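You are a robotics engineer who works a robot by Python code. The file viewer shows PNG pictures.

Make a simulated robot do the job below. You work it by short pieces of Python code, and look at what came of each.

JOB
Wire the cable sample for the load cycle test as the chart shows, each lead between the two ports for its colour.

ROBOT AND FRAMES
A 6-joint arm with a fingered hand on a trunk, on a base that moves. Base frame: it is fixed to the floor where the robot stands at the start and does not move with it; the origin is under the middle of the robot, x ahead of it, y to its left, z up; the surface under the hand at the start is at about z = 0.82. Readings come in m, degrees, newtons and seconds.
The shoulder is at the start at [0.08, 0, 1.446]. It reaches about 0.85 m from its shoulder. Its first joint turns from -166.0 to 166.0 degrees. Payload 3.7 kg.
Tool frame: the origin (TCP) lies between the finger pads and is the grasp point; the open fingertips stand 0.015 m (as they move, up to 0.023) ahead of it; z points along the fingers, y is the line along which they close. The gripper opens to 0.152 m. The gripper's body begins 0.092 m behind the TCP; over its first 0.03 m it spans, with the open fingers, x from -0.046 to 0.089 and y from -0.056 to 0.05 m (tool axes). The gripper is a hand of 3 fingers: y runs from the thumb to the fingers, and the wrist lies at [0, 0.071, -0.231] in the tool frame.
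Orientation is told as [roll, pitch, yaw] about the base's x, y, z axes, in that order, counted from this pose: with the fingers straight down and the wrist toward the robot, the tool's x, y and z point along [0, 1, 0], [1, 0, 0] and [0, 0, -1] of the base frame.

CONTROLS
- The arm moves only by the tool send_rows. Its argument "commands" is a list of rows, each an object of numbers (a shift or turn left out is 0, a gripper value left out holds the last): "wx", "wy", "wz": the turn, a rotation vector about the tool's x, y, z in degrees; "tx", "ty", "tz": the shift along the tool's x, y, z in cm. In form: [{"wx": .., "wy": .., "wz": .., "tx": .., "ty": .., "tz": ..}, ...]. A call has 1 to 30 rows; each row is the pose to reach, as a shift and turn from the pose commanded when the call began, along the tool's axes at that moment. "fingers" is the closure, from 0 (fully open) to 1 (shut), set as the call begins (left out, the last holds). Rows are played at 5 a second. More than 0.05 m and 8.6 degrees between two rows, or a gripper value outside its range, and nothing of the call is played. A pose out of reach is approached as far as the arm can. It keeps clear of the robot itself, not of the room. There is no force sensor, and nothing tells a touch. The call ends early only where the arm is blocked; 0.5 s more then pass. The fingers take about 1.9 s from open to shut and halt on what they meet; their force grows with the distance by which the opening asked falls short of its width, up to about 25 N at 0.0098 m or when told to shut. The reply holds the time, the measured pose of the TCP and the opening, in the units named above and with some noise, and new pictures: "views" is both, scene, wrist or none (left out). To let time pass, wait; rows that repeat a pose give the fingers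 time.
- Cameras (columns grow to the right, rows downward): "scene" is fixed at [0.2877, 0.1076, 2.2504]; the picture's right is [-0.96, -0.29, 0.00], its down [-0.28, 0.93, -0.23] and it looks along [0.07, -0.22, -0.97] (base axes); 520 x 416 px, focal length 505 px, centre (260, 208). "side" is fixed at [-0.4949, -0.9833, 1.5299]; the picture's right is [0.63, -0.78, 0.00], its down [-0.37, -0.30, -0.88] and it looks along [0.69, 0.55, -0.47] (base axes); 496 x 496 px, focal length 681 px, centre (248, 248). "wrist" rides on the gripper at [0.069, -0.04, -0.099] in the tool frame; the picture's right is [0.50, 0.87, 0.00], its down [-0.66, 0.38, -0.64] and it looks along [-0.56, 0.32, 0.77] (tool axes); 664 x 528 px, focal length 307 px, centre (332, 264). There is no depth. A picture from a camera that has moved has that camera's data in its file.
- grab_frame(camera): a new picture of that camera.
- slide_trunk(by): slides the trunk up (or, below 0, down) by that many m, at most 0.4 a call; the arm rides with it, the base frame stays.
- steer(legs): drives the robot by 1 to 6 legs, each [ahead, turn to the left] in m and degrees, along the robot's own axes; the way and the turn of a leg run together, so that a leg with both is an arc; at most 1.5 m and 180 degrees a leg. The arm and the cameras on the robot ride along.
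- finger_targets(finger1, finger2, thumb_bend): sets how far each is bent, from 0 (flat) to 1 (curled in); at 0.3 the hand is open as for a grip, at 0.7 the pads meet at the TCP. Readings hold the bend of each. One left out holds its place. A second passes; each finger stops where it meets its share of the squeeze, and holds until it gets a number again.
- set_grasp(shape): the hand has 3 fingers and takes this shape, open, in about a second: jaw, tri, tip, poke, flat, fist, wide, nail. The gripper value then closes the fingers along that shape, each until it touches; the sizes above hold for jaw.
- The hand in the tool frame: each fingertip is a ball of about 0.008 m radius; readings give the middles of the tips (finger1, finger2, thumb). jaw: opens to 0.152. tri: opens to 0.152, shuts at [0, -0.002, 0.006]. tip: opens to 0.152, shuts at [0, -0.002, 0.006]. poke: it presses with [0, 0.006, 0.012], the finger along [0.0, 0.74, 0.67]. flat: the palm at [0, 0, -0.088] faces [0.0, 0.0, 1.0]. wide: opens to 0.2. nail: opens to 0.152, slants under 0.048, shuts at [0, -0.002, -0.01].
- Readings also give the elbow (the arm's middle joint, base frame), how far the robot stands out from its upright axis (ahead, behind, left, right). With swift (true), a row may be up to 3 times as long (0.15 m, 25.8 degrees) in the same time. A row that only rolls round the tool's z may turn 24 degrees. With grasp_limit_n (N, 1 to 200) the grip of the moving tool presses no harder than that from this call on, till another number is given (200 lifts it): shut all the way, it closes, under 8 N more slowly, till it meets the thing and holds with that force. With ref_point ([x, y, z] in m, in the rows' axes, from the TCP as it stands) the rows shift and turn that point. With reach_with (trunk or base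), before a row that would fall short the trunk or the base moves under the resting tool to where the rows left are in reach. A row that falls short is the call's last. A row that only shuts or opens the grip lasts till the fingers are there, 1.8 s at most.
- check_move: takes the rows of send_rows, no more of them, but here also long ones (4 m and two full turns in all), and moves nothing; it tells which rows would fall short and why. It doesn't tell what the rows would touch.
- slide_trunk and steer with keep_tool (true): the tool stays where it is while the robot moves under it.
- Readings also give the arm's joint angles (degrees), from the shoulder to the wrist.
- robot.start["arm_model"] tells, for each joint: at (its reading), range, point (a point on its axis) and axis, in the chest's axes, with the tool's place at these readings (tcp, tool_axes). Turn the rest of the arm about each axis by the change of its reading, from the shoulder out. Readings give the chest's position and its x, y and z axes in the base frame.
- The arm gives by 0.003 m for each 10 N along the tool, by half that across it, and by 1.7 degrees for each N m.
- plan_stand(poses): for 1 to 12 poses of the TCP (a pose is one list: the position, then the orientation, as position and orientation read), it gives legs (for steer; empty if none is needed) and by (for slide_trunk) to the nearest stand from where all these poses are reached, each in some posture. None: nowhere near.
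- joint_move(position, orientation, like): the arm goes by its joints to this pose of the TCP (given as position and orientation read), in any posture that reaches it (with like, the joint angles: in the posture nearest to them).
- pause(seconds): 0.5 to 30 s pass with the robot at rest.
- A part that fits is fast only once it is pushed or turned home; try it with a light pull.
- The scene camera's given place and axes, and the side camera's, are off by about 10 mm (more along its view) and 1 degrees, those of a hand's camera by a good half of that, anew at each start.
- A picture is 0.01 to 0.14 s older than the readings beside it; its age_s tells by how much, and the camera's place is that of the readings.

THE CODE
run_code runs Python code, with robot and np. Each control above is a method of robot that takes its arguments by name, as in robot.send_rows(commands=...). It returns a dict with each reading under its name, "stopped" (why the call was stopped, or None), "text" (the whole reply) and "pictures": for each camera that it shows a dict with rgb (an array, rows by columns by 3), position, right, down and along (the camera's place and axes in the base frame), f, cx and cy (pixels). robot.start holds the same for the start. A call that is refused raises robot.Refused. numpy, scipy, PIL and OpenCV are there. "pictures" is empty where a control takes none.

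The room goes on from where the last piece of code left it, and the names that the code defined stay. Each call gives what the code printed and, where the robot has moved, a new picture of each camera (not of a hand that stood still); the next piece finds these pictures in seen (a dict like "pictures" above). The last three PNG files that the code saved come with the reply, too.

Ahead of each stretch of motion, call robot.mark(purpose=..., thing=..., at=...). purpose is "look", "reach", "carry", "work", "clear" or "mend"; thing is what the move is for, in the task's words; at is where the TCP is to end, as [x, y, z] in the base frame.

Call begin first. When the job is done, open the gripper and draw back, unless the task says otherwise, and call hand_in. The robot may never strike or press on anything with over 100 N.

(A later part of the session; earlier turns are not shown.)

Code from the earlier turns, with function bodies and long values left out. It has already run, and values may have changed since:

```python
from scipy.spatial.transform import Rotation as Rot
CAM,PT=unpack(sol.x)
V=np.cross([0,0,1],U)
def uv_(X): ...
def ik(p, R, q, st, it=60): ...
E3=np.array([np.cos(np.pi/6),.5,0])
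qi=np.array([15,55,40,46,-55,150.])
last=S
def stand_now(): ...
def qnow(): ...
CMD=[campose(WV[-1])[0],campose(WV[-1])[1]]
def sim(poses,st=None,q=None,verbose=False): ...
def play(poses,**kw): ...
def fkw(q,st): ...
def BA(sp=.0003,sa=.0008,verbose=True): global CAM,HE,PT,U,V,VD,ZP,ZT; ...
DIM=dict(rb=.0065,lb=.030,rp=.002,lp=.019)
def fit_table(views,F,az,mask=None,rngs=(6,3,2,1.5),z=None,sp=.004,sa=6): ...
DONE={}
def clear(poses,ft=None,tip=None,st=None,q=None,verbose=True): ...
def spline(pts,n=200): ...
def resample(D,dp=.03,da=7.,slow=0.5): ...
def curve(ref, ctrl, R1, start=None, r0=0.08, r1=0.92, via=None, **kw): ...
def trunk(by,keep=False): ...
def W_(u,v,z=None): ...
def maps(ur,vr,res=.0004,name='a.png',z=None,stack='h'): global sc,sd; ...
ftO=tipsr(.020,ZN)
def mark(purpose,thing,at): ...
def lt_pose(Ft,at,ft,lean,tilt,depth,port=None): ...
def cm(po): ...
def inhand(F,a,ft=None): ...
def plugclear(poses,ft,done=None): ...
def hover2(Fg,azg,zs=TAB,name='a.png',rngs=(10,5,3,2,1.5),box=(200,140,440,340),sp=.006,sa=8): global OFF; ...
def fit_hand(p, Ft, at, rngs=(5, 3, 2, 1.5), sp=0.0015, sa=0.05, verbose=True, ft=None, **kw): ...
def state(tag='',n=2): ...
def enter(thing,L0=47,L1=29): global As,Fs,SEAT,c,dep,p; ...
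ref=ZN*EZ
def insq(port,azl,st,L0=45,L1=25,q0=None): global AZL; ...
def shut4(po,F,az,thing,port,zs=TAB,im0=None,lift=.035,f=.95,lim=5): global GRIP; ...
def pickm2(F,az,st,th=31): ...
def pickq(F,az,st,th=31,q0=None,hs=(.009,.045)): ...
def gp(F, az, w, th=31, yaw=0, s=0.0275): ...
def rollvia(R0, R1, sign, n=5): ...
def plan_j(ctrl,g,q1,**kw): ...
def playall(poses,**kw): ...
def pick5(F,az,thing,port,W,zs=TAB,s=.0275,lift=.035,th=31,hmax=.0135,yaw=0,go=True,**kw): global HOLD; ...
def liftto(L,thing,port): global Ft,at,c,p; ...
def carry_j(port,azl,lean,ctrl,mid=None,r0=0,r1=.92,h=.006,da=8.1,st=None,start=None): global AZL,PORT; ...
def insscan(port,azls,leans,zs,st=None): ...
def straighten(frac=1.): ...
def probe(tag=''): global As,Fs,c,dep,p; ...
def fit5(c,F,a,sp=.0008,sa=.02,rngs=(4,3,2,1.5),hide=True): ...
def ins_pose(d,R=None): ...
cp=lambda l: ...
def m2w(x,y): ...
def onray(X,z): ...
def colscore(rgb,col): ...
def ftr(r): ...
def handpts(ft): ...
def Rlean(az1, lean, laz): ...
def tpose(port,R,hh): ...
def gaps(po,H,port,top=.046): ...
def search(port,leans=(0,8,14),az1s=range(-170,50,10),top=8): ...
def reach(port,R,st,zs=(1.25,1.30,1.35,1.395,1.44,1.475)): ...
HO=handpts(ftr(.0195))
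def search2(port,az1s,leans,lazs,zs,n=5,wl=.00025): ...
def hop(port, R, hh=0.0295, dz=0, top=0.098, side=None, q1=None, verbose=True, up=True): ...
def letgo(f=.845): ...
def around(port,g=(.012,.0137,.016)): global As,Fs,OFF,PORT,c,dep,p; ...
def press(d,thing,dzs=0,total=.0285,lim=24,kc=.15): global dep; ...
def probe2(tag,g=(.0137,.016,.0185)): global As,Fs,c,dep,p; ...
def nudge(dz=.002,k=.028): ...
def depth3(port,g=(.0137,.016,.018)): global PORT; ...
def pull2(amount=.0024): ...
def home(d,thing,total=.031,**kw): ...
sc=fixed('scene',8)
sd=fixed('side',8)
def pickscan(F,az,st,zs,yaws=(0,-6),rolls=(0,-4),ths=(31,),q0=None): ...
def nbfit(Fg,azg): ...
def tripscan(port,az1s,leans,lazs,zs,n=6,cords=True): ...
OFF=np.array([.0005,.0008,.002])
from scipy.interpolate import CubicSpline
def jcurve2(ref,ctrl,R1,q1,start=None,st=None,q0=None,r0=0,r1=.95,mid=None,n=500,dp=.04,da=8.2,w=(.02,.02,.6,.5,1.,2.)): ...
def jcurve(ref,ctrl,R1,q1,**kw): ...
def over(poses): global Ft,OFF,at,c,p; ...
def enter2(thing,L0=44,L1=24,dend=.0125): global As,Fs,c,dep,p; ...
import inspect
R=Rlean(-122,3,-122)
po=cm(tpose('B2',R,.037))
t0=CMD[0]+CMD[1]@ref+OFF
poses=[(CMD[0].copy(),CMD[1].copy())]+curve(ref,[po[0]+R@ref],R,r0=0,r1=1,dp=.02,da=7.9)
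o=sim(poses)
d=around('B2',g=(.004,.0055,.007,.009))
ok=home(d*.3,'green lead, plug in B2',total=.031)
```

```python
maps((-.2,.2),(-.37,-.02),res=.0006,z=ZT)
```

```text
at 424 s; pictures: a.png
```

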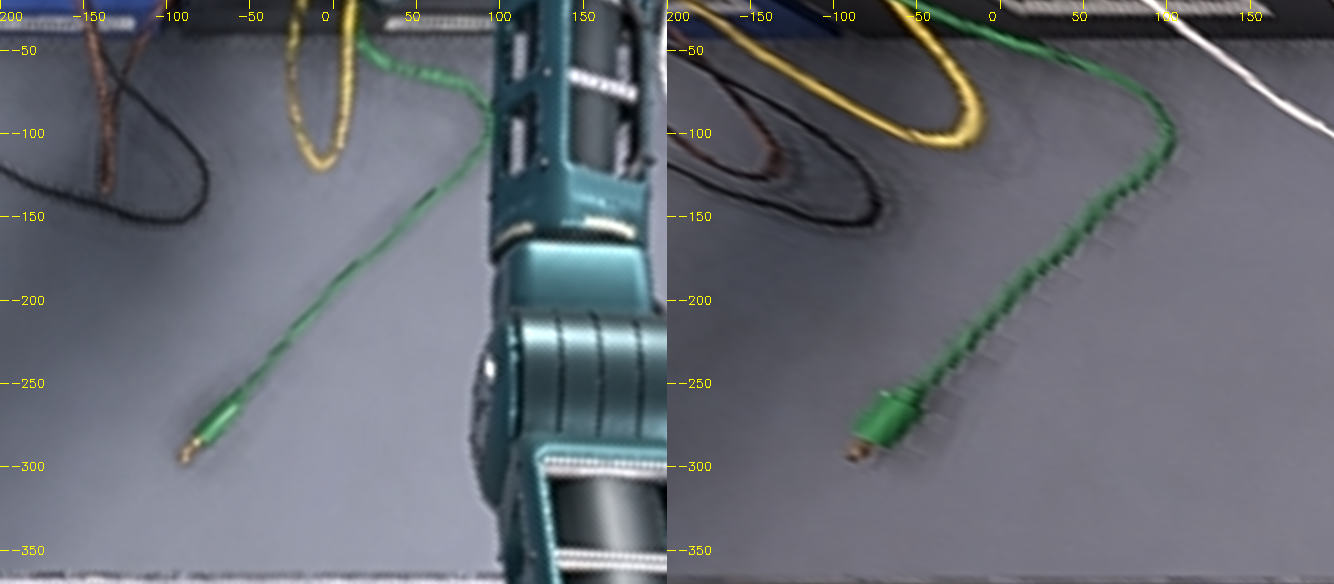

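```python
Fg=W_(-.080,-.284,ZT); azg=113.
F_,a_,s_,E_=fit_table([sc,sd],Fg,azg,rngs=(3,2,1.5)); print(uv_(F_),a_,[len(e) for e in E_])
st=stand_now()
pickscan(Fg,azg,st,(1.25,1.3,1.35,1.40,1.4447,1.46,1.478),yaws=(0,-6,6),rolls=(0,-4,4))
tripscan('A3',range(-150,-80,7),(0,3,5),(-180,-135,-122,-90),(1.30,1.35,1.40,1.4447,1.47))
```

```text
[-0.078  -0.2825] 114.62427161299559 [75, 75]
0 0 31 ['96/-35', '89/-26', '79/-15', '67/-4', '52/6', '45/11', '35/18'] [-17.  28.  35. -10. -96. -67.]
0 -4 31 ['100/-34', '93/-24', '83/-14', '72/-3', '58/7', '53/11', '44/17'] [-16.  23.  45.  -9. -97. -69.]
0 4 31 ['92/-36', '84/-27', '74/-17', '61/-5', '44/7', '35/13', '-'] [-18.  34.  22. -11. -93. -65.]
-6 0 31 ['97/-37', '90/-27', '80/-17', '68/-6', '54/5', '47/10', '37/17'] [-16.  26.  38.  -7. -98. -63.]
-6 -4 31 ['101/-35', '94/-25', '85/-15', '73/-4', '60/6', '54/10', '46/16'] [-15.  22.  47.  -7. -99. -65.]
-6 4 31 ['93/-38', '85/-28', '75/-18', '63/-7', '46/5', '38/11', '18/23'] [-17.  35.  19.  -8. -92. -61.]
6 0 31 ['95/-33', '88/-24', '78/-14', '66/-3', '51/8', '44/13', '32/20'] [-18.  29.  33. -13. -94. -71.]
6 -4 31 ['99/-32', '92/-23', '82/-13', '71/-2', '57/8', '51/13', '42/19'] [-17.  24.  43. -11. -96. -74.]
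6 4 31 ['92/-34', '84/-25', '74/-15', '60/-4', '43/8', '33/14', '-'] [-20.  37.  15. -14. -89. -68.]
A3 (1.3, 1.35, 1.4, 1.4447, 1.47)
   8.2 (-136, 0, 0, 9, 'B2', 15, 'A2', 16) [4, 5, -99, -99, -99]
   7.3 (-136, 3, -180, 7, 'B2', 16, 'A2', 18) [4, 6, -99, -99, -99]
   7.3 (-136, 3, -135, 10, 'B2', 17, 'A2', 17) [4, 6, -99, -99, -99]
   7.3 (-136, 3, -122, 10, 'B2', 17, 'A2', 16) [4, 6, -99, -99, -99]
   7.3 (-136, 3, -90, 12, 'B2', 16, 'A2', 15) [4, 6, -99, -99, -99]
   7.3 (-129, 3, -122, 7, 'B2', 24, 'A2', 18) [12, 11, -99, -99, -99]
at 424 s; pictures: none, as the robot has not moved
```

```python
Fg=W_(-.079,-.283,ZT); azg=114.
dz=.031; st2=st[:3]+(st[3]+dz,); start=(CMD[0]+[0,0,dz],CMD[1])
g=cm(gp(Fg,azg,(31,0,-3,3)))
t0=start[0]+start[1]@ref; t1=g[0]+g[1]@ref
ctrl=[t0+[0,0,.025],t0+[0,0,.05]-V*.004,W_(.02,-.08,.985),W_(-.03,-.19,.94),t1+[0,0,.035]+V*.008,t1]
q1=np.array([-16,23,45,-9,-103,-69.])
poses=plan_j(ctrl,g,q1,r0=.1,r1=.97,da=7.9,start=start,st=st2)
o,b=clear(poses,st=st2); print(o[::3,:6].round(0)); print(plugclear(poses,np.array(last['fingertips'])))
print([round((P[0]+P[1]@ref)[2],3) for P in poses])
```

```text
rows 37 max turn 8.35
rows 37 ik err 0.0 margin 10.4 at 34 maxdq 13.7 | [('f1', 'plug B2', 14, 0), ('f3', 'plug B2', 14, 0), ('f2', 'plug B2', 14, 0), ('f3', 'table', 14, 36), ('f2', 'table', 18, 36), ('f3', 'plug A2', 22, 0), ('f2', 'plug B1', 31, 0)]
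[[   4.   33.   50.   28.  -45.  143.]
 [   2.   25.   69.   26.  -49.  131.]
 [  -2.   21.   76.   21.  -53.  115.]
 [  -5.   17.   81.   16.  -58.   97.]
 [  -8.   12.   87.   12.  -63.   78.]
 [ -10.    7.   93.    9.  -68.   59.]
 [ -11.    1.   98.    6.  -74.   37.]
 [ -10.   -3.  102.    4.  -80.   15.]
 [ -10.   -6.  104.    2.  -87.   -7.]
 [ -10.   -5.  103.    0.  -93.  -30.]
 [ -10.   -1.   95.   -2.  -99.  -51.]
 [ -11.   10.   76.   -4. -104.  -69.]
 [ -16.   21.   53.  -10. -104.  -72.]]
(10, 'f3', 'B2', 0)
[np.float64(0.933), np.float64(0.953), np.float64(0.957), np.float64(0.96), np.float64(0.964), np.float64(0.967), np.float64(0.969), np.float64(0.972), np.float64(0.974), np.float64(0.976), np.float64(0.977), np.float64(0.978), np.float64(0.979), np.float64(0.98), np.float64(0.98), np.float64(0.979), np.float64(0.978), np.float64(0.976), np.float64(0.974), np.float64(0.971), np.float64(0.967), np.float64(0.962), np.float64(0.956), np.float64(0.951), np.float64(0.944), np.float64(0.937), np.float64(0.929), np.float64(0.922), np.float64(0.914), np.float64(0.905), np.float64(0.896), np.float64(0.887), np.float64(0.878), np.float64(0.871), np.float64(0.863), np.float64(0.857), np.float64(0.854)]
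at 424 s; pictures: none, as the robot has not moved
```

```python
print(ftO,np.hypot(ftO[:,0],ftO[:,1]),last['fingertips'])
ctrl=[t0+[0,0,.03],t0+[0,0,.062]-V*.003,W_(.025,-.07,.995),W_(-.03,-.19,.945),t1+[0,0,.035]+V*.008,t1]
poses=plan_j(ctrl,g,q1,r0=.15,r1=.97,da=8.0,start=start,st=st2)
o,b=clear(poses,st=st2); print([round(float((P[0]+P[1]@ref)[2]),3) for P in poses])
```

```text
[[ 0.0173  0.01   -0.0105]
 [-0.0173  0.01   -0.0105]
 [ 0.     -0.02   -0.0105]] [0.02 0.02 0.02] [[0.0176, 0.0096, -0.01], [-0.018, 0.0104, -0.0099], [0.0001, -0.0213, -0.0097]]
rows 37 max turn 8.47
rows 37 ik err 0.0 margin 10.4 at 34 maxdq 14.7 | [('f1', 'plug B2', 14, 0), ('f3', 'table', 14, 36), ('f2', 'plug B2', 14, 0), ('f3', 'plug B2', 14, 0), ('f2', 'table', 18, 36), ('f3', 'plug A2', 23, 0), ('f2', 'plug B1', 31, 0)]
[0.934, 0.957, 0.97, 0.974, 0.977, 0.98, 0.982, 0.985, 0.986, 0.988, 0.989, 0.99, 0.99, 0.99, 0.989, 0.988, 0.986, 0.984, 0.981, 0.977, 0.972, 0.967, 0.961, 0.955, 0.947, 0.939, 0.932, 0.924, 0.915, 0.906, 0.896, 0.888, 0.879, 0.871, 0.863, 0.857, 0.854]
at 424 s; pictures: none, as the robot has not moved
```

```python
mark('clear','green lead, plug in B2',CMD[0]+[0,0,dz]); trunk(dz)
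mark('reach','green lead, second plug',poses[-1][0]); play(poses[:30]); play(poses[30:])
F,az,p,c=hover2(Fg,azg); print(stand_now(),qnow())
```

```text
hover err [2.4 0.4 1.4] [-0.19  0.21 -0.21] h [45.  30.2 29.3] r [20.  20.8 19.9] z [-10.   -9.9 -10.3] 0
plug [ 0.4427 -0.0279  0.8268] [-0.0786 -0.2825] 114.5 n 66 good 56 moved [ 0.3 -0.5  0. ]
(0.0618, -0.0156, -23.9, 1.4744) [ -15.7   21.6   52.7  -10.4 -104.7  -71.6]
at 433 s; pictures: scene, wrist, side, a.png
```

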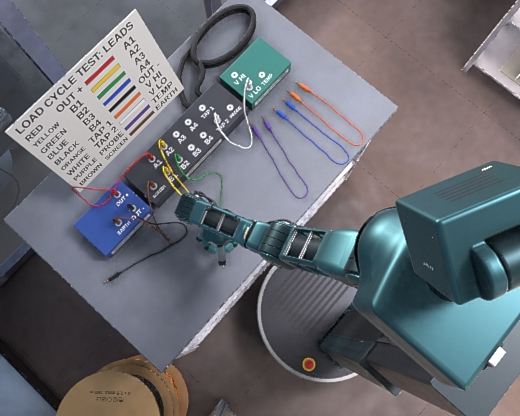

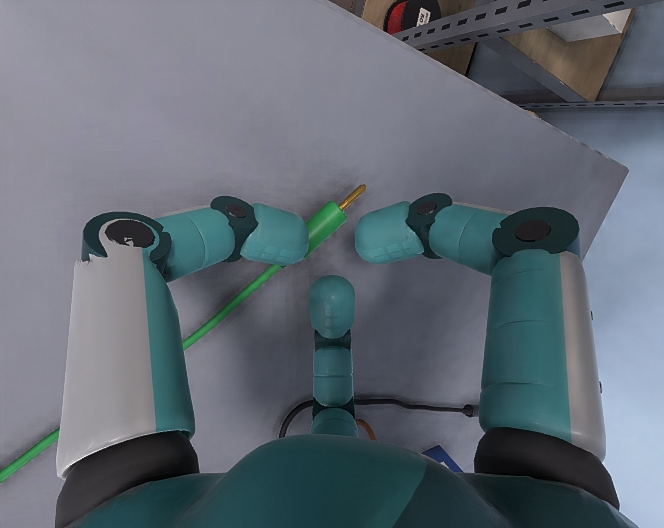

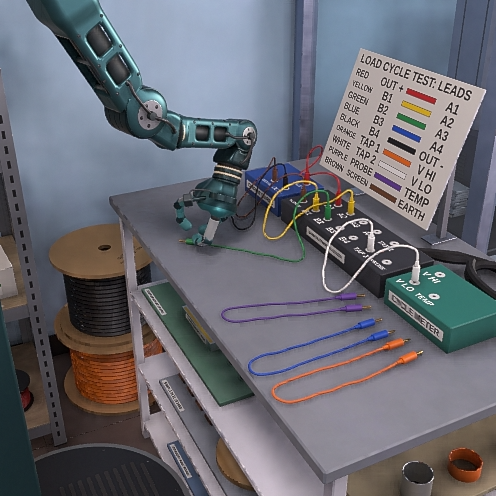

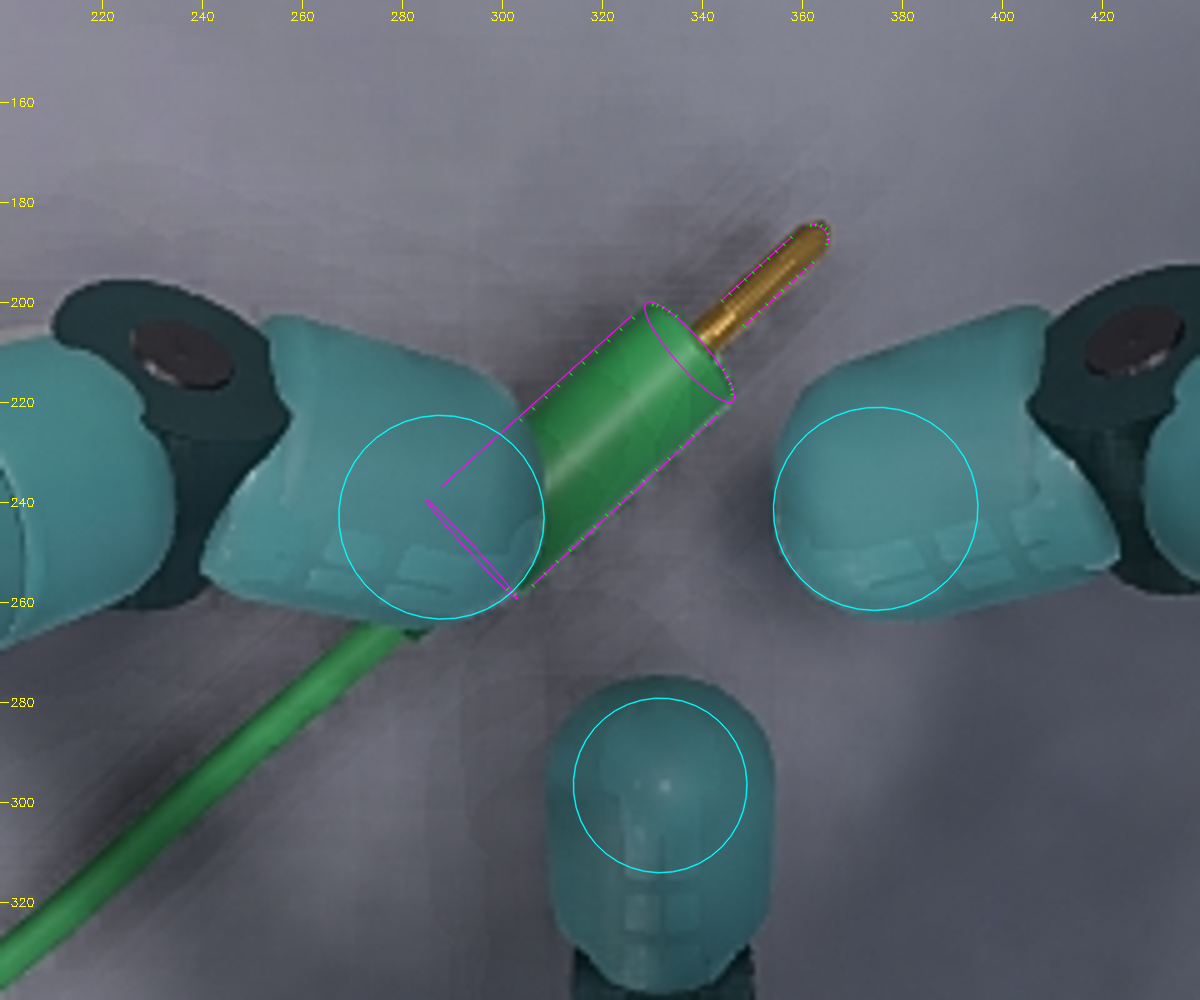

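```python
W=[(22,0,-2,1),(15,0,-1),(10.5,0,0)]
Ft,at=pick5(F,az,'green lead, second plug','A3',W,lift=.03)
```

```text
rows 3 ik err 0.0 margin 13.0 at 0 maxdq 5.3 | [('f2', 'table', -3, 2), ('f3', 'table', -2, 2), ('f1', 'table', 15, 2), ('palm', 'table', 56, 2), ('cam', 'table', 106, 2), ('flange', 'table', 127, 2), ('f2', 'box', 150, 0)]
down err [3.  1.7 1.4] [-0.04  0.08  0.09] h [25.6  9.8 10.7] r [20.  20.8 19.9] z [-10.   -9.9 -10.3] 0
down phi 59.0 yaw -0.1 s 27.0 d 3.9 lat 0.8 56
shift -1.0 -0.8
shut err [3.8 0.8 2.8] [-0.2   0.01  0.08] h [22.9 11.7 10.9] r [12.8 14.9 15. ] z [-12.  -11.  -10.1] 0
shut phi 59.2 yaw -2.3 s 27.0 d 5.0 lat 0.2
lift err [2.2 1.1 2.6] [-0.09  0.17  0.07] h [52.1 41.1 41.9] r [12.5 15.8 15.5] z [-11.4 -11.1 -11.6] 0
hand F [12.9 -1.1  8.1] tip [28.6 -2.  18.2] n 52 good 46
lift phi 57.3 yaw -2.7 s 28.1 d 5.1 lat 0.2
at 436 s; pictures: scene, wrist, side, a.png
```

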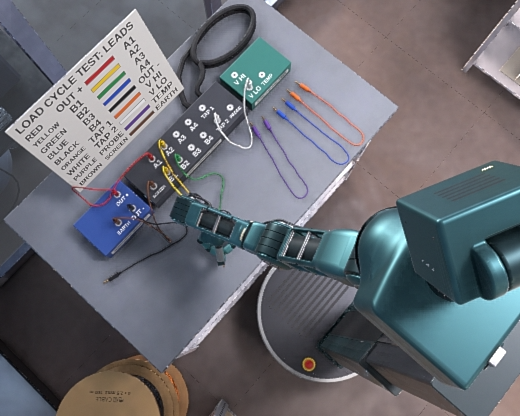

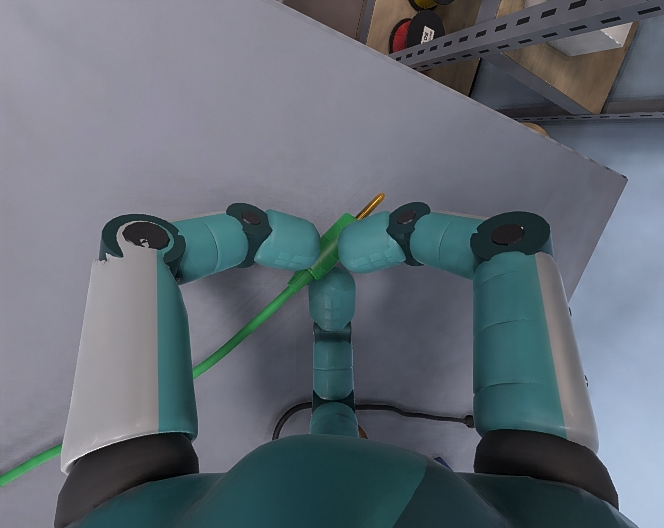

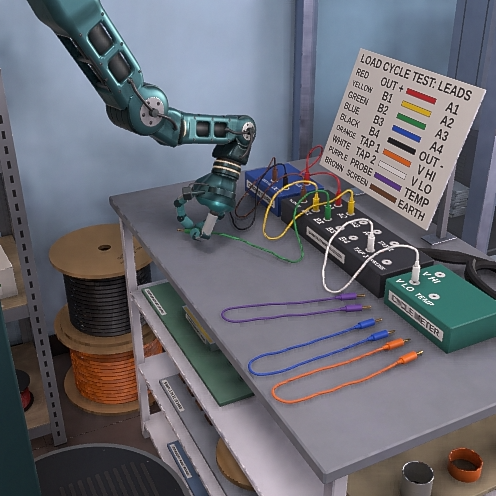

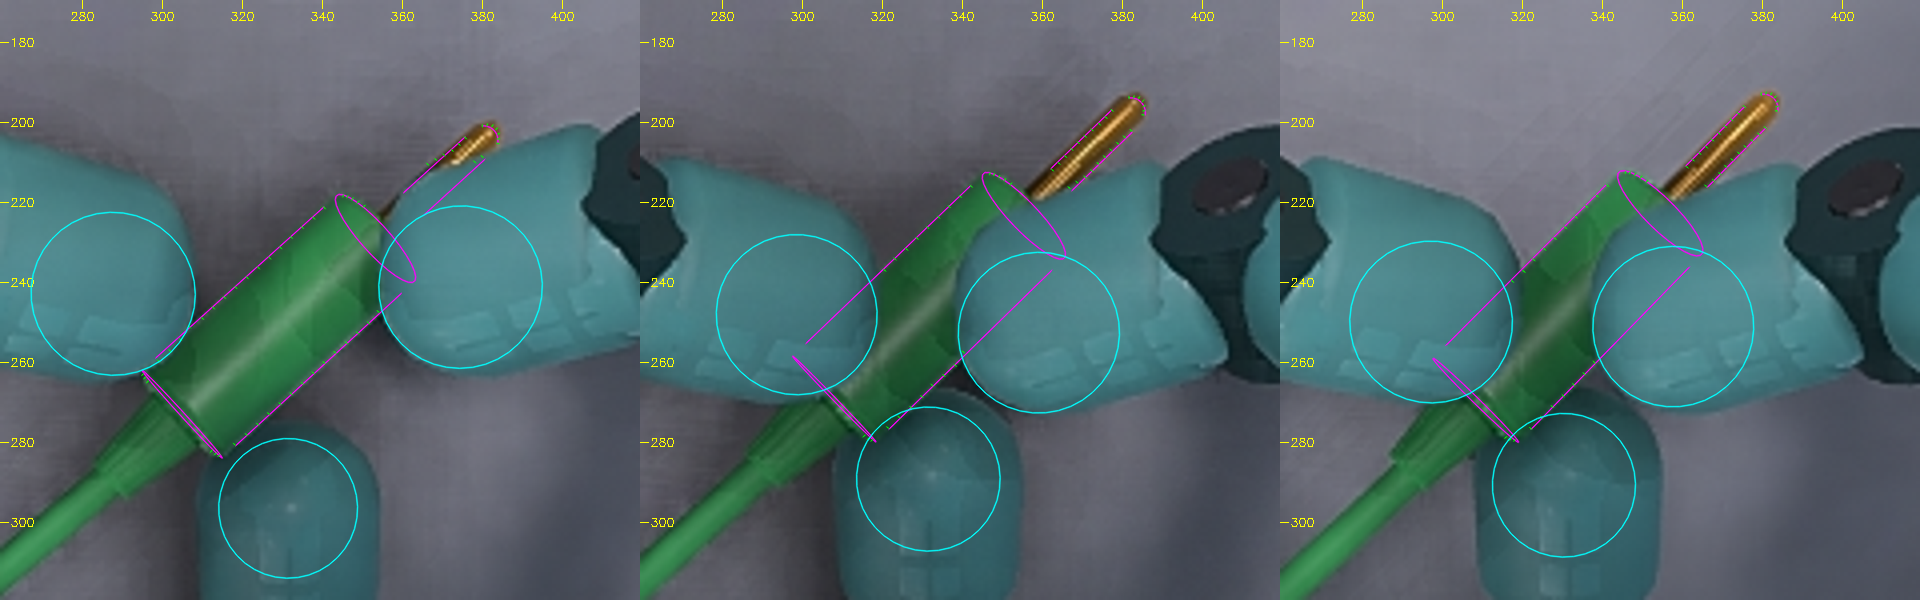

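```python
insscan('A3',(-130,-135,-140,-145,-150),(41,44),(1.28,1.31,1.34,1.37,1.40))
tripscan('A3',range(-143,-100,7),(0,3,5),(-180,-135,-122,-90),(1.28,1.31,1.34,1.37,1.40),n=10)
```

```text
1.28 41 -130: ok j3 47 j6 164 pl 22 f2 ch 29 | -135: ok j3 55 j6 170 pl 21 f2 ch 32 | -140: ok j3 61 j6 177 pl 18 f2 ch 34 | -145: ok j3 66 j6 184 pl 16 f2 ch 37 | -150: ok j3 71 j6 190 pl 13 f2 ch 39
1.28 44 -130: ok j3 44 j6 164 pl 25 f2 ch 29 | -135: ok j3 53 j6 170 pl 23 f2 ch 32 | -140: ok j3 60 j6 177 pl 21 f2 ch 34 | -145: ok j3 66 j6 184 pl 19 f2 ch 37 | -150: ok j3 71 j6 190 pl 16 f2 ch 39
1.31 41 -130: ok j3 38 j6 160 pl 22 f2 ch 29 | -135: ok j3 47 j6 167 pl 21 f2 ch 32 | -140: ok j3 55 j6 174 pl 18 f2 ch 34 | -145: ok j3 61 j6 181 pl 16 f2 ch 37 | -150: ok j3 66 j6 188 pl 13 f2 ch 39
1.31 44 -130: ok j3 33 j6 160 pl 25 f2 ch 29 | -135: ok j3 45 j6 167 pl 23 f2 ch 32 | -140: ok j3 53 j6 174 pl 21 f2 ch 34 | -145: ok j3 60 j6 181 pl 19 f2 ch 37 | -150: ok j3 65 j6 188 pl 16 f2 ch 39
1.34 41 -130: ok j3 18 j6 154 pl 22 f2 ch 29 | -135: ok j3 37 j6 162 pl 21 f2 ch 32 | -140: ok j3 47 j6 170 pl 18 f2 ch 34 | -145: ok j3 53 j6 178 pl 16 f2 ch 37 | -150: ok j3 59 j6 186 pl 13 f2 ch 39
1.34 44 -130: XX j3 14 j6 154 pl 25 f2 ch 29 | -135: ok j3 33 j6 162 pl 23 f2 ch 32 | -140: ok j3 44 j6 170 pl 21 f2 ch 34 | -145: ok j3 52 j6 178 pl 19 f2 ch 37 | -150: ok j3 58 j6 186 pl 16 f2 ch 39
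1.37 41 -130: XX j3 19 j6 147 pl 22 f2 ch 29 | -135: XX j3 -15 j6 131 pl 21 f2 ch 32 | -140: ok j3 34 j6 165 pl 18 f2 ch 34 | -145: ok j3 44 j6 174 pl 16 f2 ch 37 | -150: ok j3 51 j6 183 pl 13 f2 ch 39
1.37 44 -130: XX j3 19 j6 147 pl 25 f2 ch 29 | -135: XX j3 15 j6 156 pl 23 f2 ch 32 | -140: ok j3 30 j6 165 pl 21 f2 ch 34 | -145: ok j3 42 j6 174 pl 19 f2 ch 37 | -150: ok j3 49 j6 183 pl 16 f2 ch 39
1.4 41 -130: XX j3 13 j6 131 pl 22 f2 ch 29 | -135: XX j3 18 j6 146 pl 21 f2 ch 32 | -140: XX j3 -11 j6 118 pl 18 f2 ch 34 | -145: ok j3 28 j6 168 pl 16 f2 ch 37 | -150: ok j3 39 j6 179 pl 13 f2 ch 39
1.4 44 -130: XX j3 16 j6 136 pl 25 f2 ch 29 | -135: XX j3 14 j6 146 pl 23 f2 ch 32 | -140: XX j3 -11 j6 118 pl 21 f2 ch 34 | -145: ok j3 22 j6 168 pl 19 f2 ch 37 | -150: ok j3 36 j6 179 pl 16 f2 ch 39
A3 (1.28, 1.31, 1.34, 1.37, 1.4)
   8.2 (-136, 0, 0, 9, 'B2', 15, 'A2', 16) [4, 4, 5, -99, -99]
   7.3 (-136, 3, -180, 7, 'B2', 16, 'A2', 18) [4, 4, 5, 7, -99]
   7.3 (-136, 3, -135, 10, 'B2', 17, 'A2', 17) [3, 4, 6, 4, -99]
   7.3 (-136, 3, -122, 10, 'B2', 17, 'A2', 16) [3, 4, 6, -99, -99]
   7.3 (-136, 3, -90, 12, 'B2', 16, 'A2', 15) [3, 4, 6, -99, -99]
   7.3 (-129, 3, -122, 7, 'B2', 24, 'A2', 18) [11, 12, 14, -99, -99]
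   7.3 (-129, 3, -90, 9, 'B2', 23, 'A2', 16) [11, 12, 9, -99, -99]
   7.2 (-122, 3, -122, 7, 'B2', 28, 'A2', 17) [18, 20, 11, -99, -99]
   6.9 (-115, 3, -180, 7, 'B2', 32, 'A2', 17) [26, 26, 16, -99, -99]
   6.8 (-129, 0, 0, 6, 'B2', 22, 'A2', 17) [11, 12, 13, -99, -99]
at 436 s; pictures: none, as the robot has not moved
```

```python
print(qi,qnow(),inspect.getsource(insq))
def midpose(X,q,st,pt):
    R=fkw(np.array(q,float),st)[1]; return (X-R@pt,R)
OFF=np.array([.001,.001,.002])
tip=Ft+at*DIM['lp']; stA=stand_now(); stB=stA[:3]+(1.33,)
Xm=W_(.045,-.17,.945); qm=[-3,5,92,4,-80,35]
pm=midpose(Xm,qm,stA,tip)
for s_ in (stA,stB): print(ik(*pm,np.array(qm,float),s_))
a=pm[1]@at; print('plug az',np.degrees(np.arctan2(a[1],a[0])),'el',np.degrees(np.arcsin(a[2])))
```

```text
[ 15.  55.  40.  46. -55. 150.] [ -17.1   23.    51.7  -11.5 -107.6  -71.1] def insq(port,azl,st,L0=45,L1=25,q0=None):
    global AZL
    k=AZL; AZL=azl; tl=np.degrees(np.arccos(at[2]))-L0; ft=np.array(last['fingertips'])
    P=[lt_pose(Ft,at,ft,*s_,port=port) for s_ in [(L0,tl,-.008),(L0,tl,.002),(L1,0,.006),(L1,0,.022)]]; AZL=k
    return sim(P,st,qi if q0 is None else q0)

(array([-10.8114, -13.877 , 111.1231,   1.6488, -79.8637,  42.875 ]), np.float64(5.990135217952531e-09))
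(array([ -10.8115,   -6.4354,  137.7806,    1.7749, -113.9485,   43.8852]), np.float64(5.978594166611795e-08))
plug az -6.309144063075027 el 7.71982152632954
at 436 s; pictures: none, as the robot has not moved
```

```python
for Xm,qm in [(W_(.07,-.11,.96),[0,5,90,12,-58,80]),(W_(.08,-.08,.965),[3,10,85,20,-50,100]),(W_(.09,-.06,.965),[5,15,80,28,-45,115])]:
    pm=midpose(Xm,qm,stA,tip); a=pm[1]@at
    print([ik(*pm,np.array(qm,float),s_)[0].round(0) for s_ in (stA,stB)],'plug az',np.degrees(np.arctan2(a[1],a[0])).round(),'el',np.degrees(np.arcsin(a[2])).round())
print(insq('A3',-135,stB,L0=42).round(0))
```

```text
[array([-14.,  -4., 101.,   2., -59.,  96.]), array([-14.,   3., 127.,   2., -91.,  97.])] plug az -59.0 el 16.0
[array([ -8.,   3.,  99.,   9., -53., 116.]), array([ -8.,  11., 122.,   7., -84., 120.])] plug az -81.0 el 3.0
[array([ -1.,   6.,  96.,  19., -50., 127.]), array([ -1.,  15., 119.,  15., -79., 136.])] plug az -92.0 el -13.0
[[ 19.  44.  44.  62. -52. 148.   0.  24.]
 [ 19.  45.  41.  64. -51. 145.   0.  27.]
 [ 15.  43.  54.  35. -55. 165.   0.   7.]
 [ 15.  43.  50.  37. -52. 162.   0.  10.]]
at 436 s; pictures: none, as the robot has not moved
```

```python
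Xm=W_(.09,-.085,.985); qm=[3,10,85,20,-53,100]; pm=midpose(Xm,qm,stA,tip); qmA=ik(*pm,np.array(qm,float),stA)[0]; qmB=ik(*pm,np.array(qm,float),stB)[0]; print(qmA.round(),qmB.round())
x0=CMD[0]+CMD[1]@tip; print(uv_(x0),x0[2])
P1=jcurve(tip,[W_(-.055,-.265,.895),W_(.02,-.19,.945),Xm],pm[1],qmA,r0=0,r1=1.,da=8.0,st=stA)
o,b=clear(P1,tip=tip,st=stA)
def show(poses,o,k=3):
    for P,row in list(zip(poses,o))[::k]:
        x=P[0]+P[1]@tip; a=P[1]@at; print(uv_(x).round(3),x[2].round(3),'plug az',np.degrees(np.arctan2(a[1],a[0])).round(),'el',np.degrees(np.arcsin(a[2])).round(),row[:6].round(0))
def mxt(poses,start=None): return round(max(np.degrees(Rot.from_matrix(a[1].T@b[1]).magnitude()) for a,b in zip([start or CMD]+poses[:-1],poses)),2), round(max(np.linalg.norm(a[0]-b[0]) for a,b in zip([start or CMD]+poses[:-1],poses)),3)
show(P1,o); print(mxt(P1))
AZL=-135; PORT='A3'; phi=np.degrees(np.arccos(at[2])); ft=np.array(last['fingertips'])
po=cm(lt_pose(Ft,at,ft,42,phi-42,-.006)); X=po[0]+po[1]@tip; q1=ik(*po,qi,stB)[0]
P2=jcurve(tip,[W_(.10,-.02,.972),W_(.10,.04,.93),X+[0,0,.014],X],po[1],q1,r0=0,r1=.92,da=7.9,st=stB,start=pm,q0=qmB)
o2,b=clear(P2,tip=tip,st=stB,q=qmB); show(P2,o2,2); print(mxt(P2,pm),plugclear(P2,ft))
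```

```text
[ -6.   3. 104.  11. -62. 114.] [ -6.  14. 125.  10. -93. 119.]
[-0.0885 -0.3004] 0.8527208110157363
rows 35 ik err 0.0 margin -26.4 at 12 maxdq 59.3 | [('f2', 'table', 23, 1), ('f3', 'table', 27, 0), ('tip', 'table', 31, 0), ('f1', 'table', 40, 0), ('palm', 'table', 79, 1), ('cam', 'plug SCREEN', 94, 24), ('cam', 'plug B1', 99, 25)]
[-0.088 -0.3  ] 0.854 plug az 114.0 el 1.0 [ -15.   24.   48.   -9. -107.  -70.]
[-0.076 -0.288] 0.866 plug az 100.0 el -3.0 [ -13.   40.   17.   -8. -106.  -53.]
[-0.058 -0.268] 0.884 plug az 87.0 el -21.0 [ -15.   32.   41.   -9. -128.  -32.]
[-0.037 -0.245] 0.902 plug az 70.0 el -38.0 [ -15.   28.   55.   -6. -138.   -7.]
[-0.015 -0.221] 0.918 plug az 42.0 el -51.0 [ -15.   27.   62.    1. -141.   20.]
[ 0.008 -0.195] 0.934 plug az 5.0 el -54.0 [ -15.   29.   64.    7. -138.   48.]
[ 0.029 -0.168] 0.948 plug az -29.0 el -48.0 [ -14.   32.   62.   11. -130.   71.]
[ 0.05  -0.141] 0.961 plug az -54.0 el -38.0 [ -11.   36.   57.   12. -120.   90.]
[ 0.071 -0.113] 0.974 plug az -75.0 el -29.0 [  -8.   41.   50.   12. -108.  108.]
[ 0.09  -0.085] 0.985 plug az -80.0 el 1.0 [ -6.   3. 104.  11. -62. 114.]
[ 0.09  -0.085] 0.985 plug az -80.0 el 1.0 [ -6.   3. 104.  11. -62. 114.]
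[ 0.09  -0.085] 0.985 plug az -80.0 el 1.0 [ -6.   3. 104.  11. -62. 114.]
(np.float64(54.47), np.float64(0.014))
rows 14 ik err 0.0 margin 23.9 at 0 maxdq 8.0 | [('tip', 'box', 2, 13), ('f1', 'box', 15, 13), ('f2', 'plug A2', 25, 13), ('f2', 'plug B2', 27, 8), ('f3', 'plug A2', 36, 9), ('f1', 'plug TAP2', 36, 12), ('f3', 'chart', 37, 13)]
[ 0.093 -0.066] 0.981 plug az -81.0 el -1.0 [ -4.  16. 120.  13. -91. 121.]
[ 0.099 -0.012] 0.962 plug az -85.0 el -14.0 [  3.  24. 105.  24. -82. 127.]
[0.1   0.018] 0.942 plug az -88.0 el -27.0 [  8.  29.  93.  34. -75. 131.]
[0.1   0.036] 0.925 plug az -92.0 el -41.0 [ 12.  32.  82.  43. -68. 136.]
[0.101 0.048] 0.911 plug az -97.0 el -54.0 [ 16.  36.  70.  51. -62. 140.]
[0.101 0.055] 0.898 plug az -108.0 el -67.0 [ 18.  39.  58.  59. -57. 143.]
[0.101 0.059] 0.887 plug az -139.0 el -78.0 [ 20.  43.  46.  66. -52. 147.]
(np.float64(7.65), np.float64(0.033)) (20, 'f2', 'B2', 8)
at 436 s; pictures: none, as the robot has not moved
```

```python
P1=jcurve(tip,[W_(-.06,-.265,.90),W_(.02,-.19,.95),Xm],pm[1],qmA,r0=0,r1=1.,da=8.0,st=stA,mid=[(88,-5,-100,-40),(103,1,-87,10),(106,6,-74,62)],w=(.02,.02,.3,.5,2.,2.))
o,b=clear(P1,tip=tip,st=stA); show(P1,o,2); print(mxt(P1))
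```

```text
rows 35 ik err 0.0 margin -27.5 at 12 maxdq 61.2 | [('f2', 'table', 26, 1), ('f3', 'table', 28, 0), ('tip', 'table', 32, 0), ('f1', 'table', 41, 0), ('palm', 'table', 81, 1), ('cam', 'plug SCREEN', 95, 24), ('cam', 'plug B1', 100, 25)]
[-0.087 -0.299] 0.855 plug az 114.0 el 0.0 [ -15.   24.   49.   -9. -108.  -70.]
[-0.08 -0.29] 0.865 plug az 102.0 el 4.0 [ -11.   33.   29.   -5. -107.  -63.]
[-0.066 -0.275] 0.881 plug az 92.0 el -3.0 [ -10.   39.   21.   -6. -112.  -50.]
[-0.051 -0.259] 0.895 plug az 83.0 el -15.0 [ -10.   34.   37.   -6. -127.  -36.]
[-0.037 -0.244] 0.907 plug az 74.0 el -27.0 [ -11.   32.   48.   -5. -136.  -20.]
[-0.023 -0.228] 0.917 plug az 61.0 el -39.0 [ -11.   30.   56.   -2. -141.   -1.]
[-0.01  -0.213] 0.927 plug az 44.0 el -48.0 [ -12.   29.   61.    3. -142.   18.]
[ 0.005 -0.197] 0.937 plug az 21.0 el -53.0 [ -13.   29.   63.    7. -141.   37.]
[ 0.019 -0.18 ] 0.945 plug az -4.0 el -53.0 [ -13.   31.   63.   10. -137.   54.]
[ 0.033 -0.163] 0.954 plug az -26.0 el -49.0 [ -12.   32.   62.   12. -132.   69.]
[ 0.047 -0.145] 0.962 plug az -45.0 el -42.0 [ -11.   35.   58.   12. -125.   83.]
[ 0.06  -0.127] 0.969 plug az -60.0 el -35.0 [ -10.   38.   54.   12. -117.   95.]
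[ 0.073 -0.11 ] 0.976 plug az -74.0 el -29.0 [  -8.   42.   49.   12. -108.  107.]
[ 0.086 -0.091] 0.983 plug az -87.0 el -24.0 [ -6.  46.  43.  12. -98. 118.]
[ 0.09  -0.085] 0.985 plug az -80.0 el 1.0 [ -6.   3. 104.  11. -62. 114.]
[ 0.09  -0.085] 0.985 plug az -80.0 el 1.0 [ -6.   3. 104.  11. -62. 114.]
[ 0.09  -0.085] 0.985 plug az -80.0 el 1.0 [ -6.   3. 104.  11. -62. 114.]
[ 0.09  -0.085] 0.985 plug az -80.0 el 1.0 [ -6.   3. 104.  11. -62. 114.]
(np.float64(54.91), np.float64(0.015))
at 436 s; pictures: none, as the robot has not moved
```

```python
def jc3(pt,ctrl,R1,q1,start=None,st=None,q0=None,mid=None,r0=0,r1=1.,n=600,dp=.04,da=8.0):
    st=st or stand_now(); p0,Ra=start or CMD; q0=ik(p0,Ra,qnow() if q0 is None else q0,st)[0]
    P=spline([p0+Ra@pt]+list(ctrl),n); s=np.clip((np.linspace(0,1,len(P))-r0)/(r1-r0),0,1)
    q1,e=ik(P[-1]-R1@pt,R1,np.array(q1,float),st); assert e<1e-4
    Qk=np.array([q0]+([] if mid is None else list(mid))+[q1],float); Qf=CubicSpline(np.linspace(0,1,len(Qk)),Qk,bc_type='natural'); D=[]
    for X,t in zip(P,s):
        R_=fkw(Qf(t),st)[1]; D.append((X-R_@pt,R_))
    D[-1]=(P[-1]-R1@pt,R1)
    return resample(D,dp=dp,da=da)
P1=jc3(tip,[W_(-.06,-.265,.895),W_(.02,-.19,.945),Xm],pm[1],qmA,st=stA,mid=[(-12,5,85,-5,-100,-28),(-11,-2,100,0,-88,20),(-9,-2,105,5,-75,68)])
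o,b=clear(P1,tip=tip,st=stA); show(P1,o,2); print(mxt(P1))
```

```text
rows 28 ik err 0.0 margin 1.8 at 3 maxdq 11.7 | [('f3', 'table', 32, 0), ('f2', 'table', 32, 0), ('tip', 'table', 33, 0), ('f1', 'table', 43, 0), ('palm', 'table', 90, 0), ('f3', 'plug B1', 108, 27), ('f3', 'plug B2', 108, 27)]
[-0.087 -0.298] 0.855 plug az 114.0 el -4.0 [ -17.   19.   59.  -11. -109.  -69.]
[-0.079 -0.29 ] 0.865 plug az 101.0 el -11.0 [ -15.    9.   80.   -9. -113.  -57.]
[-0.07 -0.28] 0.874 plug az 86.0 el -15.0 [ -13.    1.   94.   -7. -112.  -44.]
[-0.06  -0.268] 0.884 plug az 70.0 el -17.0 [ -13.   -6.  103.   -5. -108.  -30.]
[-0.048 -0.256] 0.894 plug az 54.0 el -15.0 [ -14.  -11.  109.   -3. -102.  -14.]
[-0.035 -0.242] 0.905 plug az 38.0 el -10.0 [-16. -15. 112.  -2. -95.   3.]
[-0.022 -0.227] 0.915 plug az 24.0 el -4.0 [-18. -17. 112.  -2. -88.  20.]
[-0.007 -0.21 ] 0.925 plug az 9.0 el 2.0 [-21. -18. 112.  -1. -81.  37.]
[ 0.007 -0.193] 0.935 plug az -5.0 el 9.0 [-22. -16. 110.  -2. -76.  53.]
[ 0.023 -0.175] 0.945 plug az -20.0 el 13.0 [-22. -14. 109.  -1. -71.  68.]
[ 0.038 -0.156] 0.954 plug az -36.0 el 15.0 [-20. -11. 108.  -0. -68.  80.]
[ 0.054 -0.136] 0.964 plug az -51.0 el 15.0 [-16.  -7. 107.   2. -66.  91.]
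[ 0.07  -0.114] 0.974 plug az -65.0 el 10.0 [-12.  -3. 106.   5. -64. 102.]
[ 0.086 -0.091] 0.983 plug az -77.0 el 3.0 [ -7.   2. 104.  10. -63. 111.]
(np.float64(8.2), np.float64(0.016))
at 436 s; pictures: none, as the robot has not moved
```

```python
P1=jc3(tip,[W_(-.06,-.265,.89),W_(.02,-.19,.942),Xm],pm[1],qmA,st=stA,mid=[(-12,5,78,-5,-99,-28),(-11,-2,96,0,-87,20),(-9,-2,103,5,-75,68)])
o,b=clear(P1,tip=tip,st=stA); print(mxt(P1))
assert o[:,7].min()>2.5 and mxt(P1)[0]<8.55
mark('carry','green lead, second plug to A3',P2[-1][0])
playall(P1); r=trunk(stB[3]-stA[3],keep=True); print(stand_now(),qnow())
p,c=state('mid',2); Ft,at,E=fit_hand(p,Ft,at); print(inhand(Ft,at))
```

```text
rows 28 ik err 0.0 margin -0.7 at 4 maxdq 10.6 | [('f2', 'table', 32, 0), ('f3', 'table', 32, 0), ('tip', 'table', 33, 0), ('f1', 'table', 43, 0), ('palm', 'table', 89, 0), ('f3', 'plug B1', 108, 27), ('f3', 'plug B2', 108, 27)]
(np.float64(8.08), np.float64(0.016))
Traceback (most recent call last):
  File "code285", line 3, in <module>
    assert o[:,7].min()>2.5 and mxt(P1)[0]<8.55
           ^^^^^^^^^^^^^^^^^^^^^^^^^^^^^^^^^^^^
AssertionError
at 436 s; pictures: none, as the robot has not moved
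```

```python
P1=jc3(tip,[W_(-.06,-.265,.89),W_(.02,-.19,.942),Xm],pm[1],qmA,st=stA,mid=[(-12,5,88,-5,-97,-28),(-11,-2,100,0,-86,20),(-9,-2,105,5,-75,68)])
o,b=clear(P1,tip=tip,st=stA); print(mxt(P1))
assert o[:,7].min()>2.5 and mxt(P1)[0]<8.55
mark('carry','green lead, second plug to A3',P2[-1][0])
playall(P1); r=trunk(stB[3]-stA[3],keep=True); print(stand_now(),qnow())
p,c=state('mid',2); Ft,at,E=fit_hand(p,Ft,at); print(inhand(Ft,at))
```

```text
rows 28 ik err 0.0 margin 3.8 at 2 maxdq 12.1 | [('f3', 'table', 31, 0), ('f2', 'table', 32, 0), ('tip', 'table', 32, 0), ('f1', 'table', 43, 0), ('palm', 'table', 90, 0), ('f3', 'plug B1', 108, 27), ('f3', 'plug B2', 108, 27)]
(np.float64(8.26), np.float64(0.016))
(0.0618, -0.0156, -23.9, 1.3315) [ -5.9  14.  124.5   9.4 -93.3 119.4]
mid err [0.8 1.4 2.8] [-0.12 -0.07 -0.2 ] h [182.5 168.3 172.7] r [12.2 15.2 13.6] z [-11.5 -10.4  -9.7] 9
hand F [13.8 -1.2  7.6] tip [29.8 -2.2 17.2] n 50 good 46
phi 59.1 yaw -3.0 s 27.4 d 4.2 lat -0.6
at 446 s; pictures: scene, wrist, side
```

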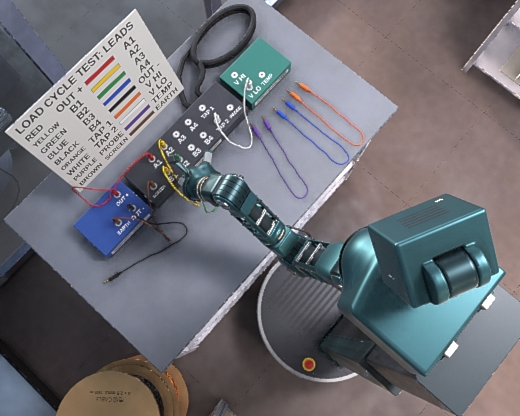

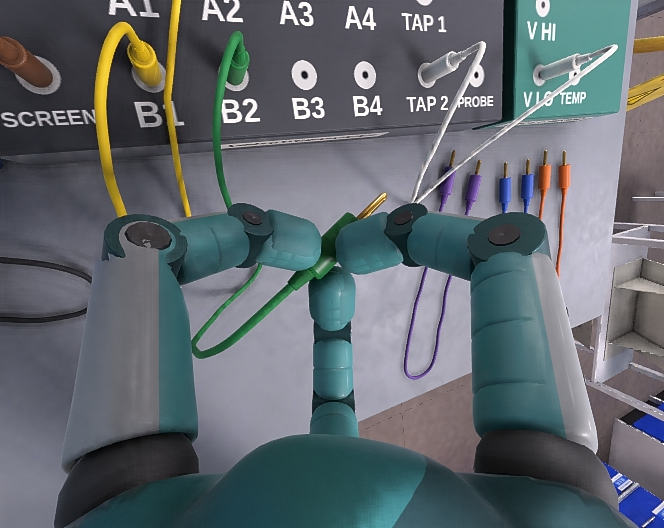

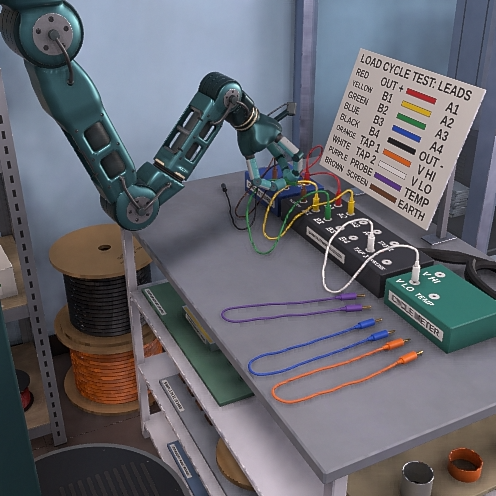

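```python
OFF=np.array([.001,.001,.002]); tip=Ft+at*DIM['lp']; AZL=-135; PORT='A3'; phi=np.degrees(np.arccos(at[2])); ft=np.array(last['fingertips'])
po=cm(lt_pose(Ft,at,ft,42,phi-42,-.006)); X=po[0]+po[1]@tip; q1=ik(*po,qi,stand_now())[0]
P2=jcurve(tip,[W_(.10,-.02,.972),W_(.10,.04,.93),X+[0,0,.014],X],po[1],q1,r0=0,r1=.92,da=7.9)
o2,b=clear(P2,tip=tip); print(mxt(P2),plugclear(P2,ft))
assert o2[:,7].min()>2.5 and mxt(P2)[0]<8.55
over(P2)
```

```text
rows 14 ik err 0.0 margin 24.2 at 0 maxdq 8.1 | [('tip', 'box', 2, 13), ('f1', 'box', 15, 13), ('f2', 'plug A2', 23, 13), ('f2', 'plug B2', 26, 8), ('f3', 'plug A2', 32, 9), ('f1', 'plug TAP2', 38, 12), ('f3', 'chart', 38, 13)]
(np.float64(7.51), np.float64(0.033)) (19, 'f2', 'B2', 8)
over err [1.7 1.6 2.1] [ 0.15  0.1  -0.33] h [ 94.9 108.  106. ] r [12.2 15.2 13.6] z [-11.5 -10.4  -9.7] 6
hand F [13.3 -1.3  9.5] tip [29.1 -2.4 19.5] n 51 good 47
tip-hole mm [2.2 2.  4.8] axis [-0.195 -0.182 -0.964] [('B1', 20), ('B2', 33), ('B4', 60), ('A2', 24), ('A3', 60), ('A4', 60)] [0.1 0.1 0.1]
phi 57.5 yaw -3.2 s 28.1 d 5.3 lat -0.6
at 449 s; pictures: scene, wrist, side, a.png
```

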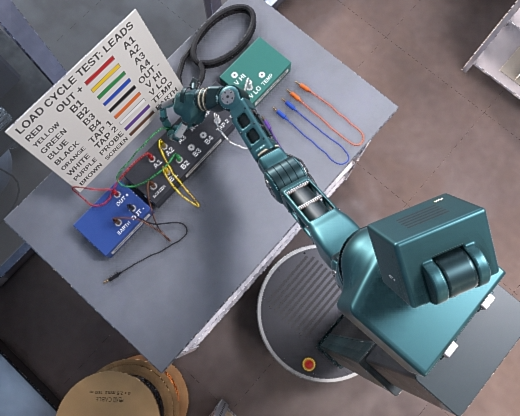

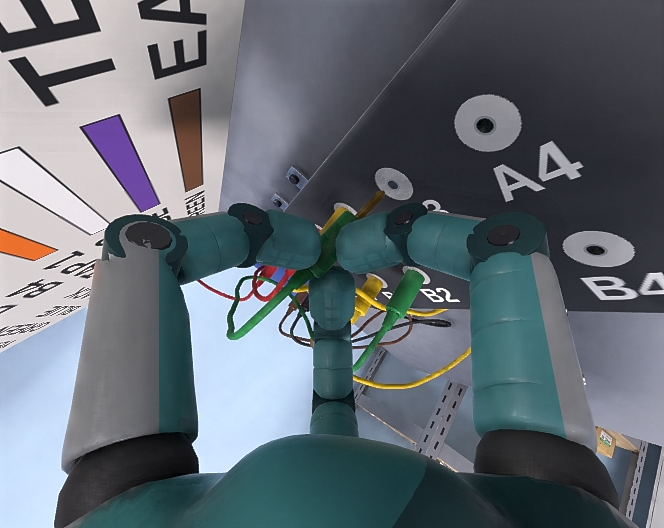

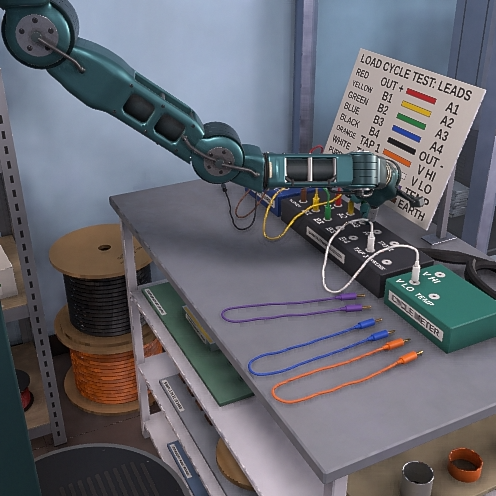

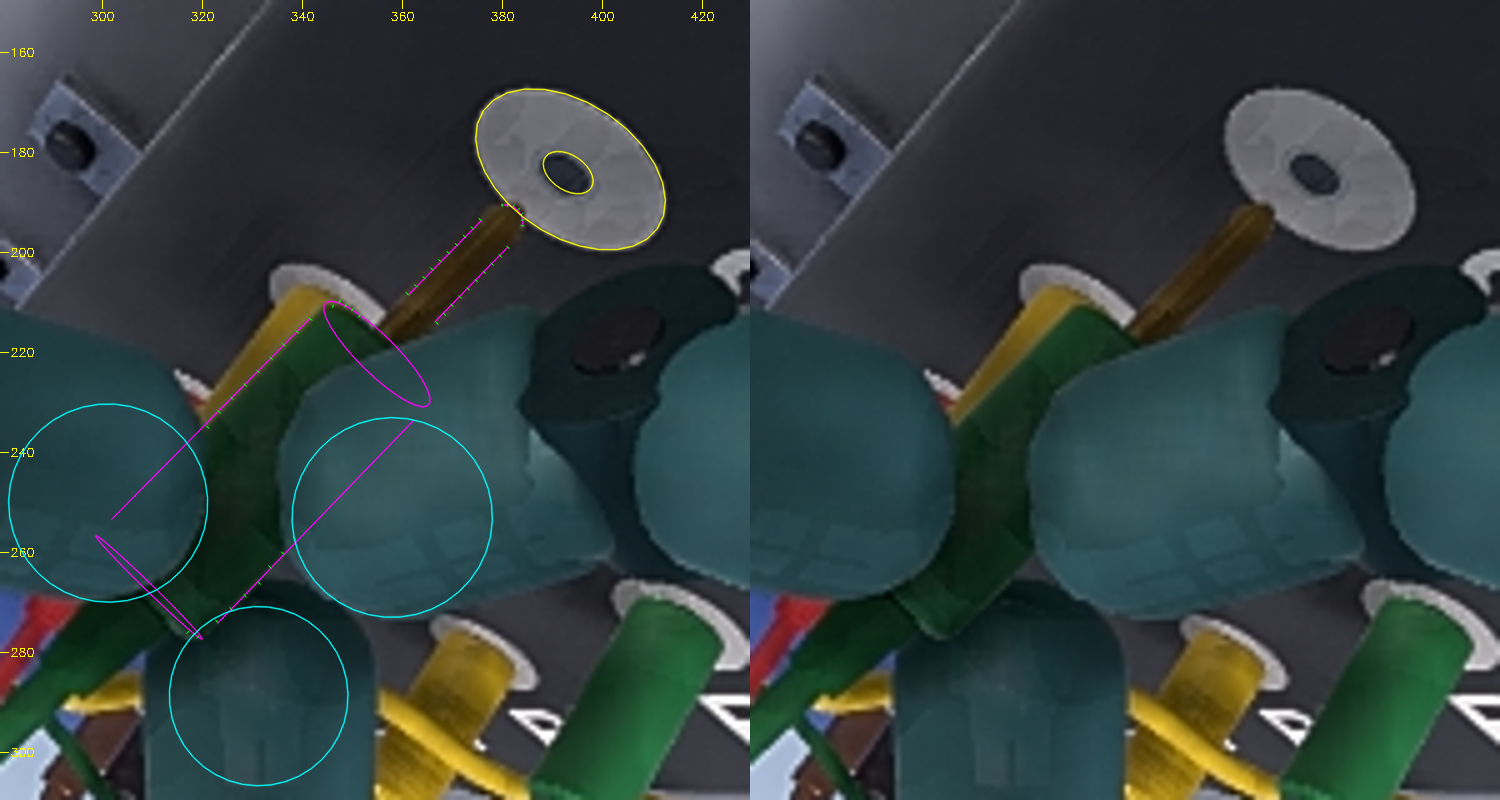

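```python
enter2('green lead, second plug into A3',42,L1=24,dend=.0075)
```

```text
rows 10 ik err 0.0 margin 9.1 at 9 maxdq 7.8 | [('f1', 'box', 10, 3), ('f2', 'plug A2', 23, 2), ('f3', 'box', 30, 9), ('f1', 'plug TAP2', 30, 6), ('f2', 'box', 32, 9), ('f2', 'plug B2', 32, 9), ('f3', 'plug A2', 35, 2)]
(22, 'f2', 'A2', 2)
in err [0.3 1.5 1.4] [ 0.18 -0.   -0.05] h [90.1 97.1 95. ] r [11.8 15.2 13.6] z [-12.2 -10.4  -9.7] 7
DEPTH 8.6 front,rear [(8.8, 7), (7.7, 3)] | phi 22.2 yaw -4.9 s 30.6 d 4.5 lat 0.1
tilt [ 2.6 -0.3]
at 451 s; pictures: scene, wrist, side, a.png
```

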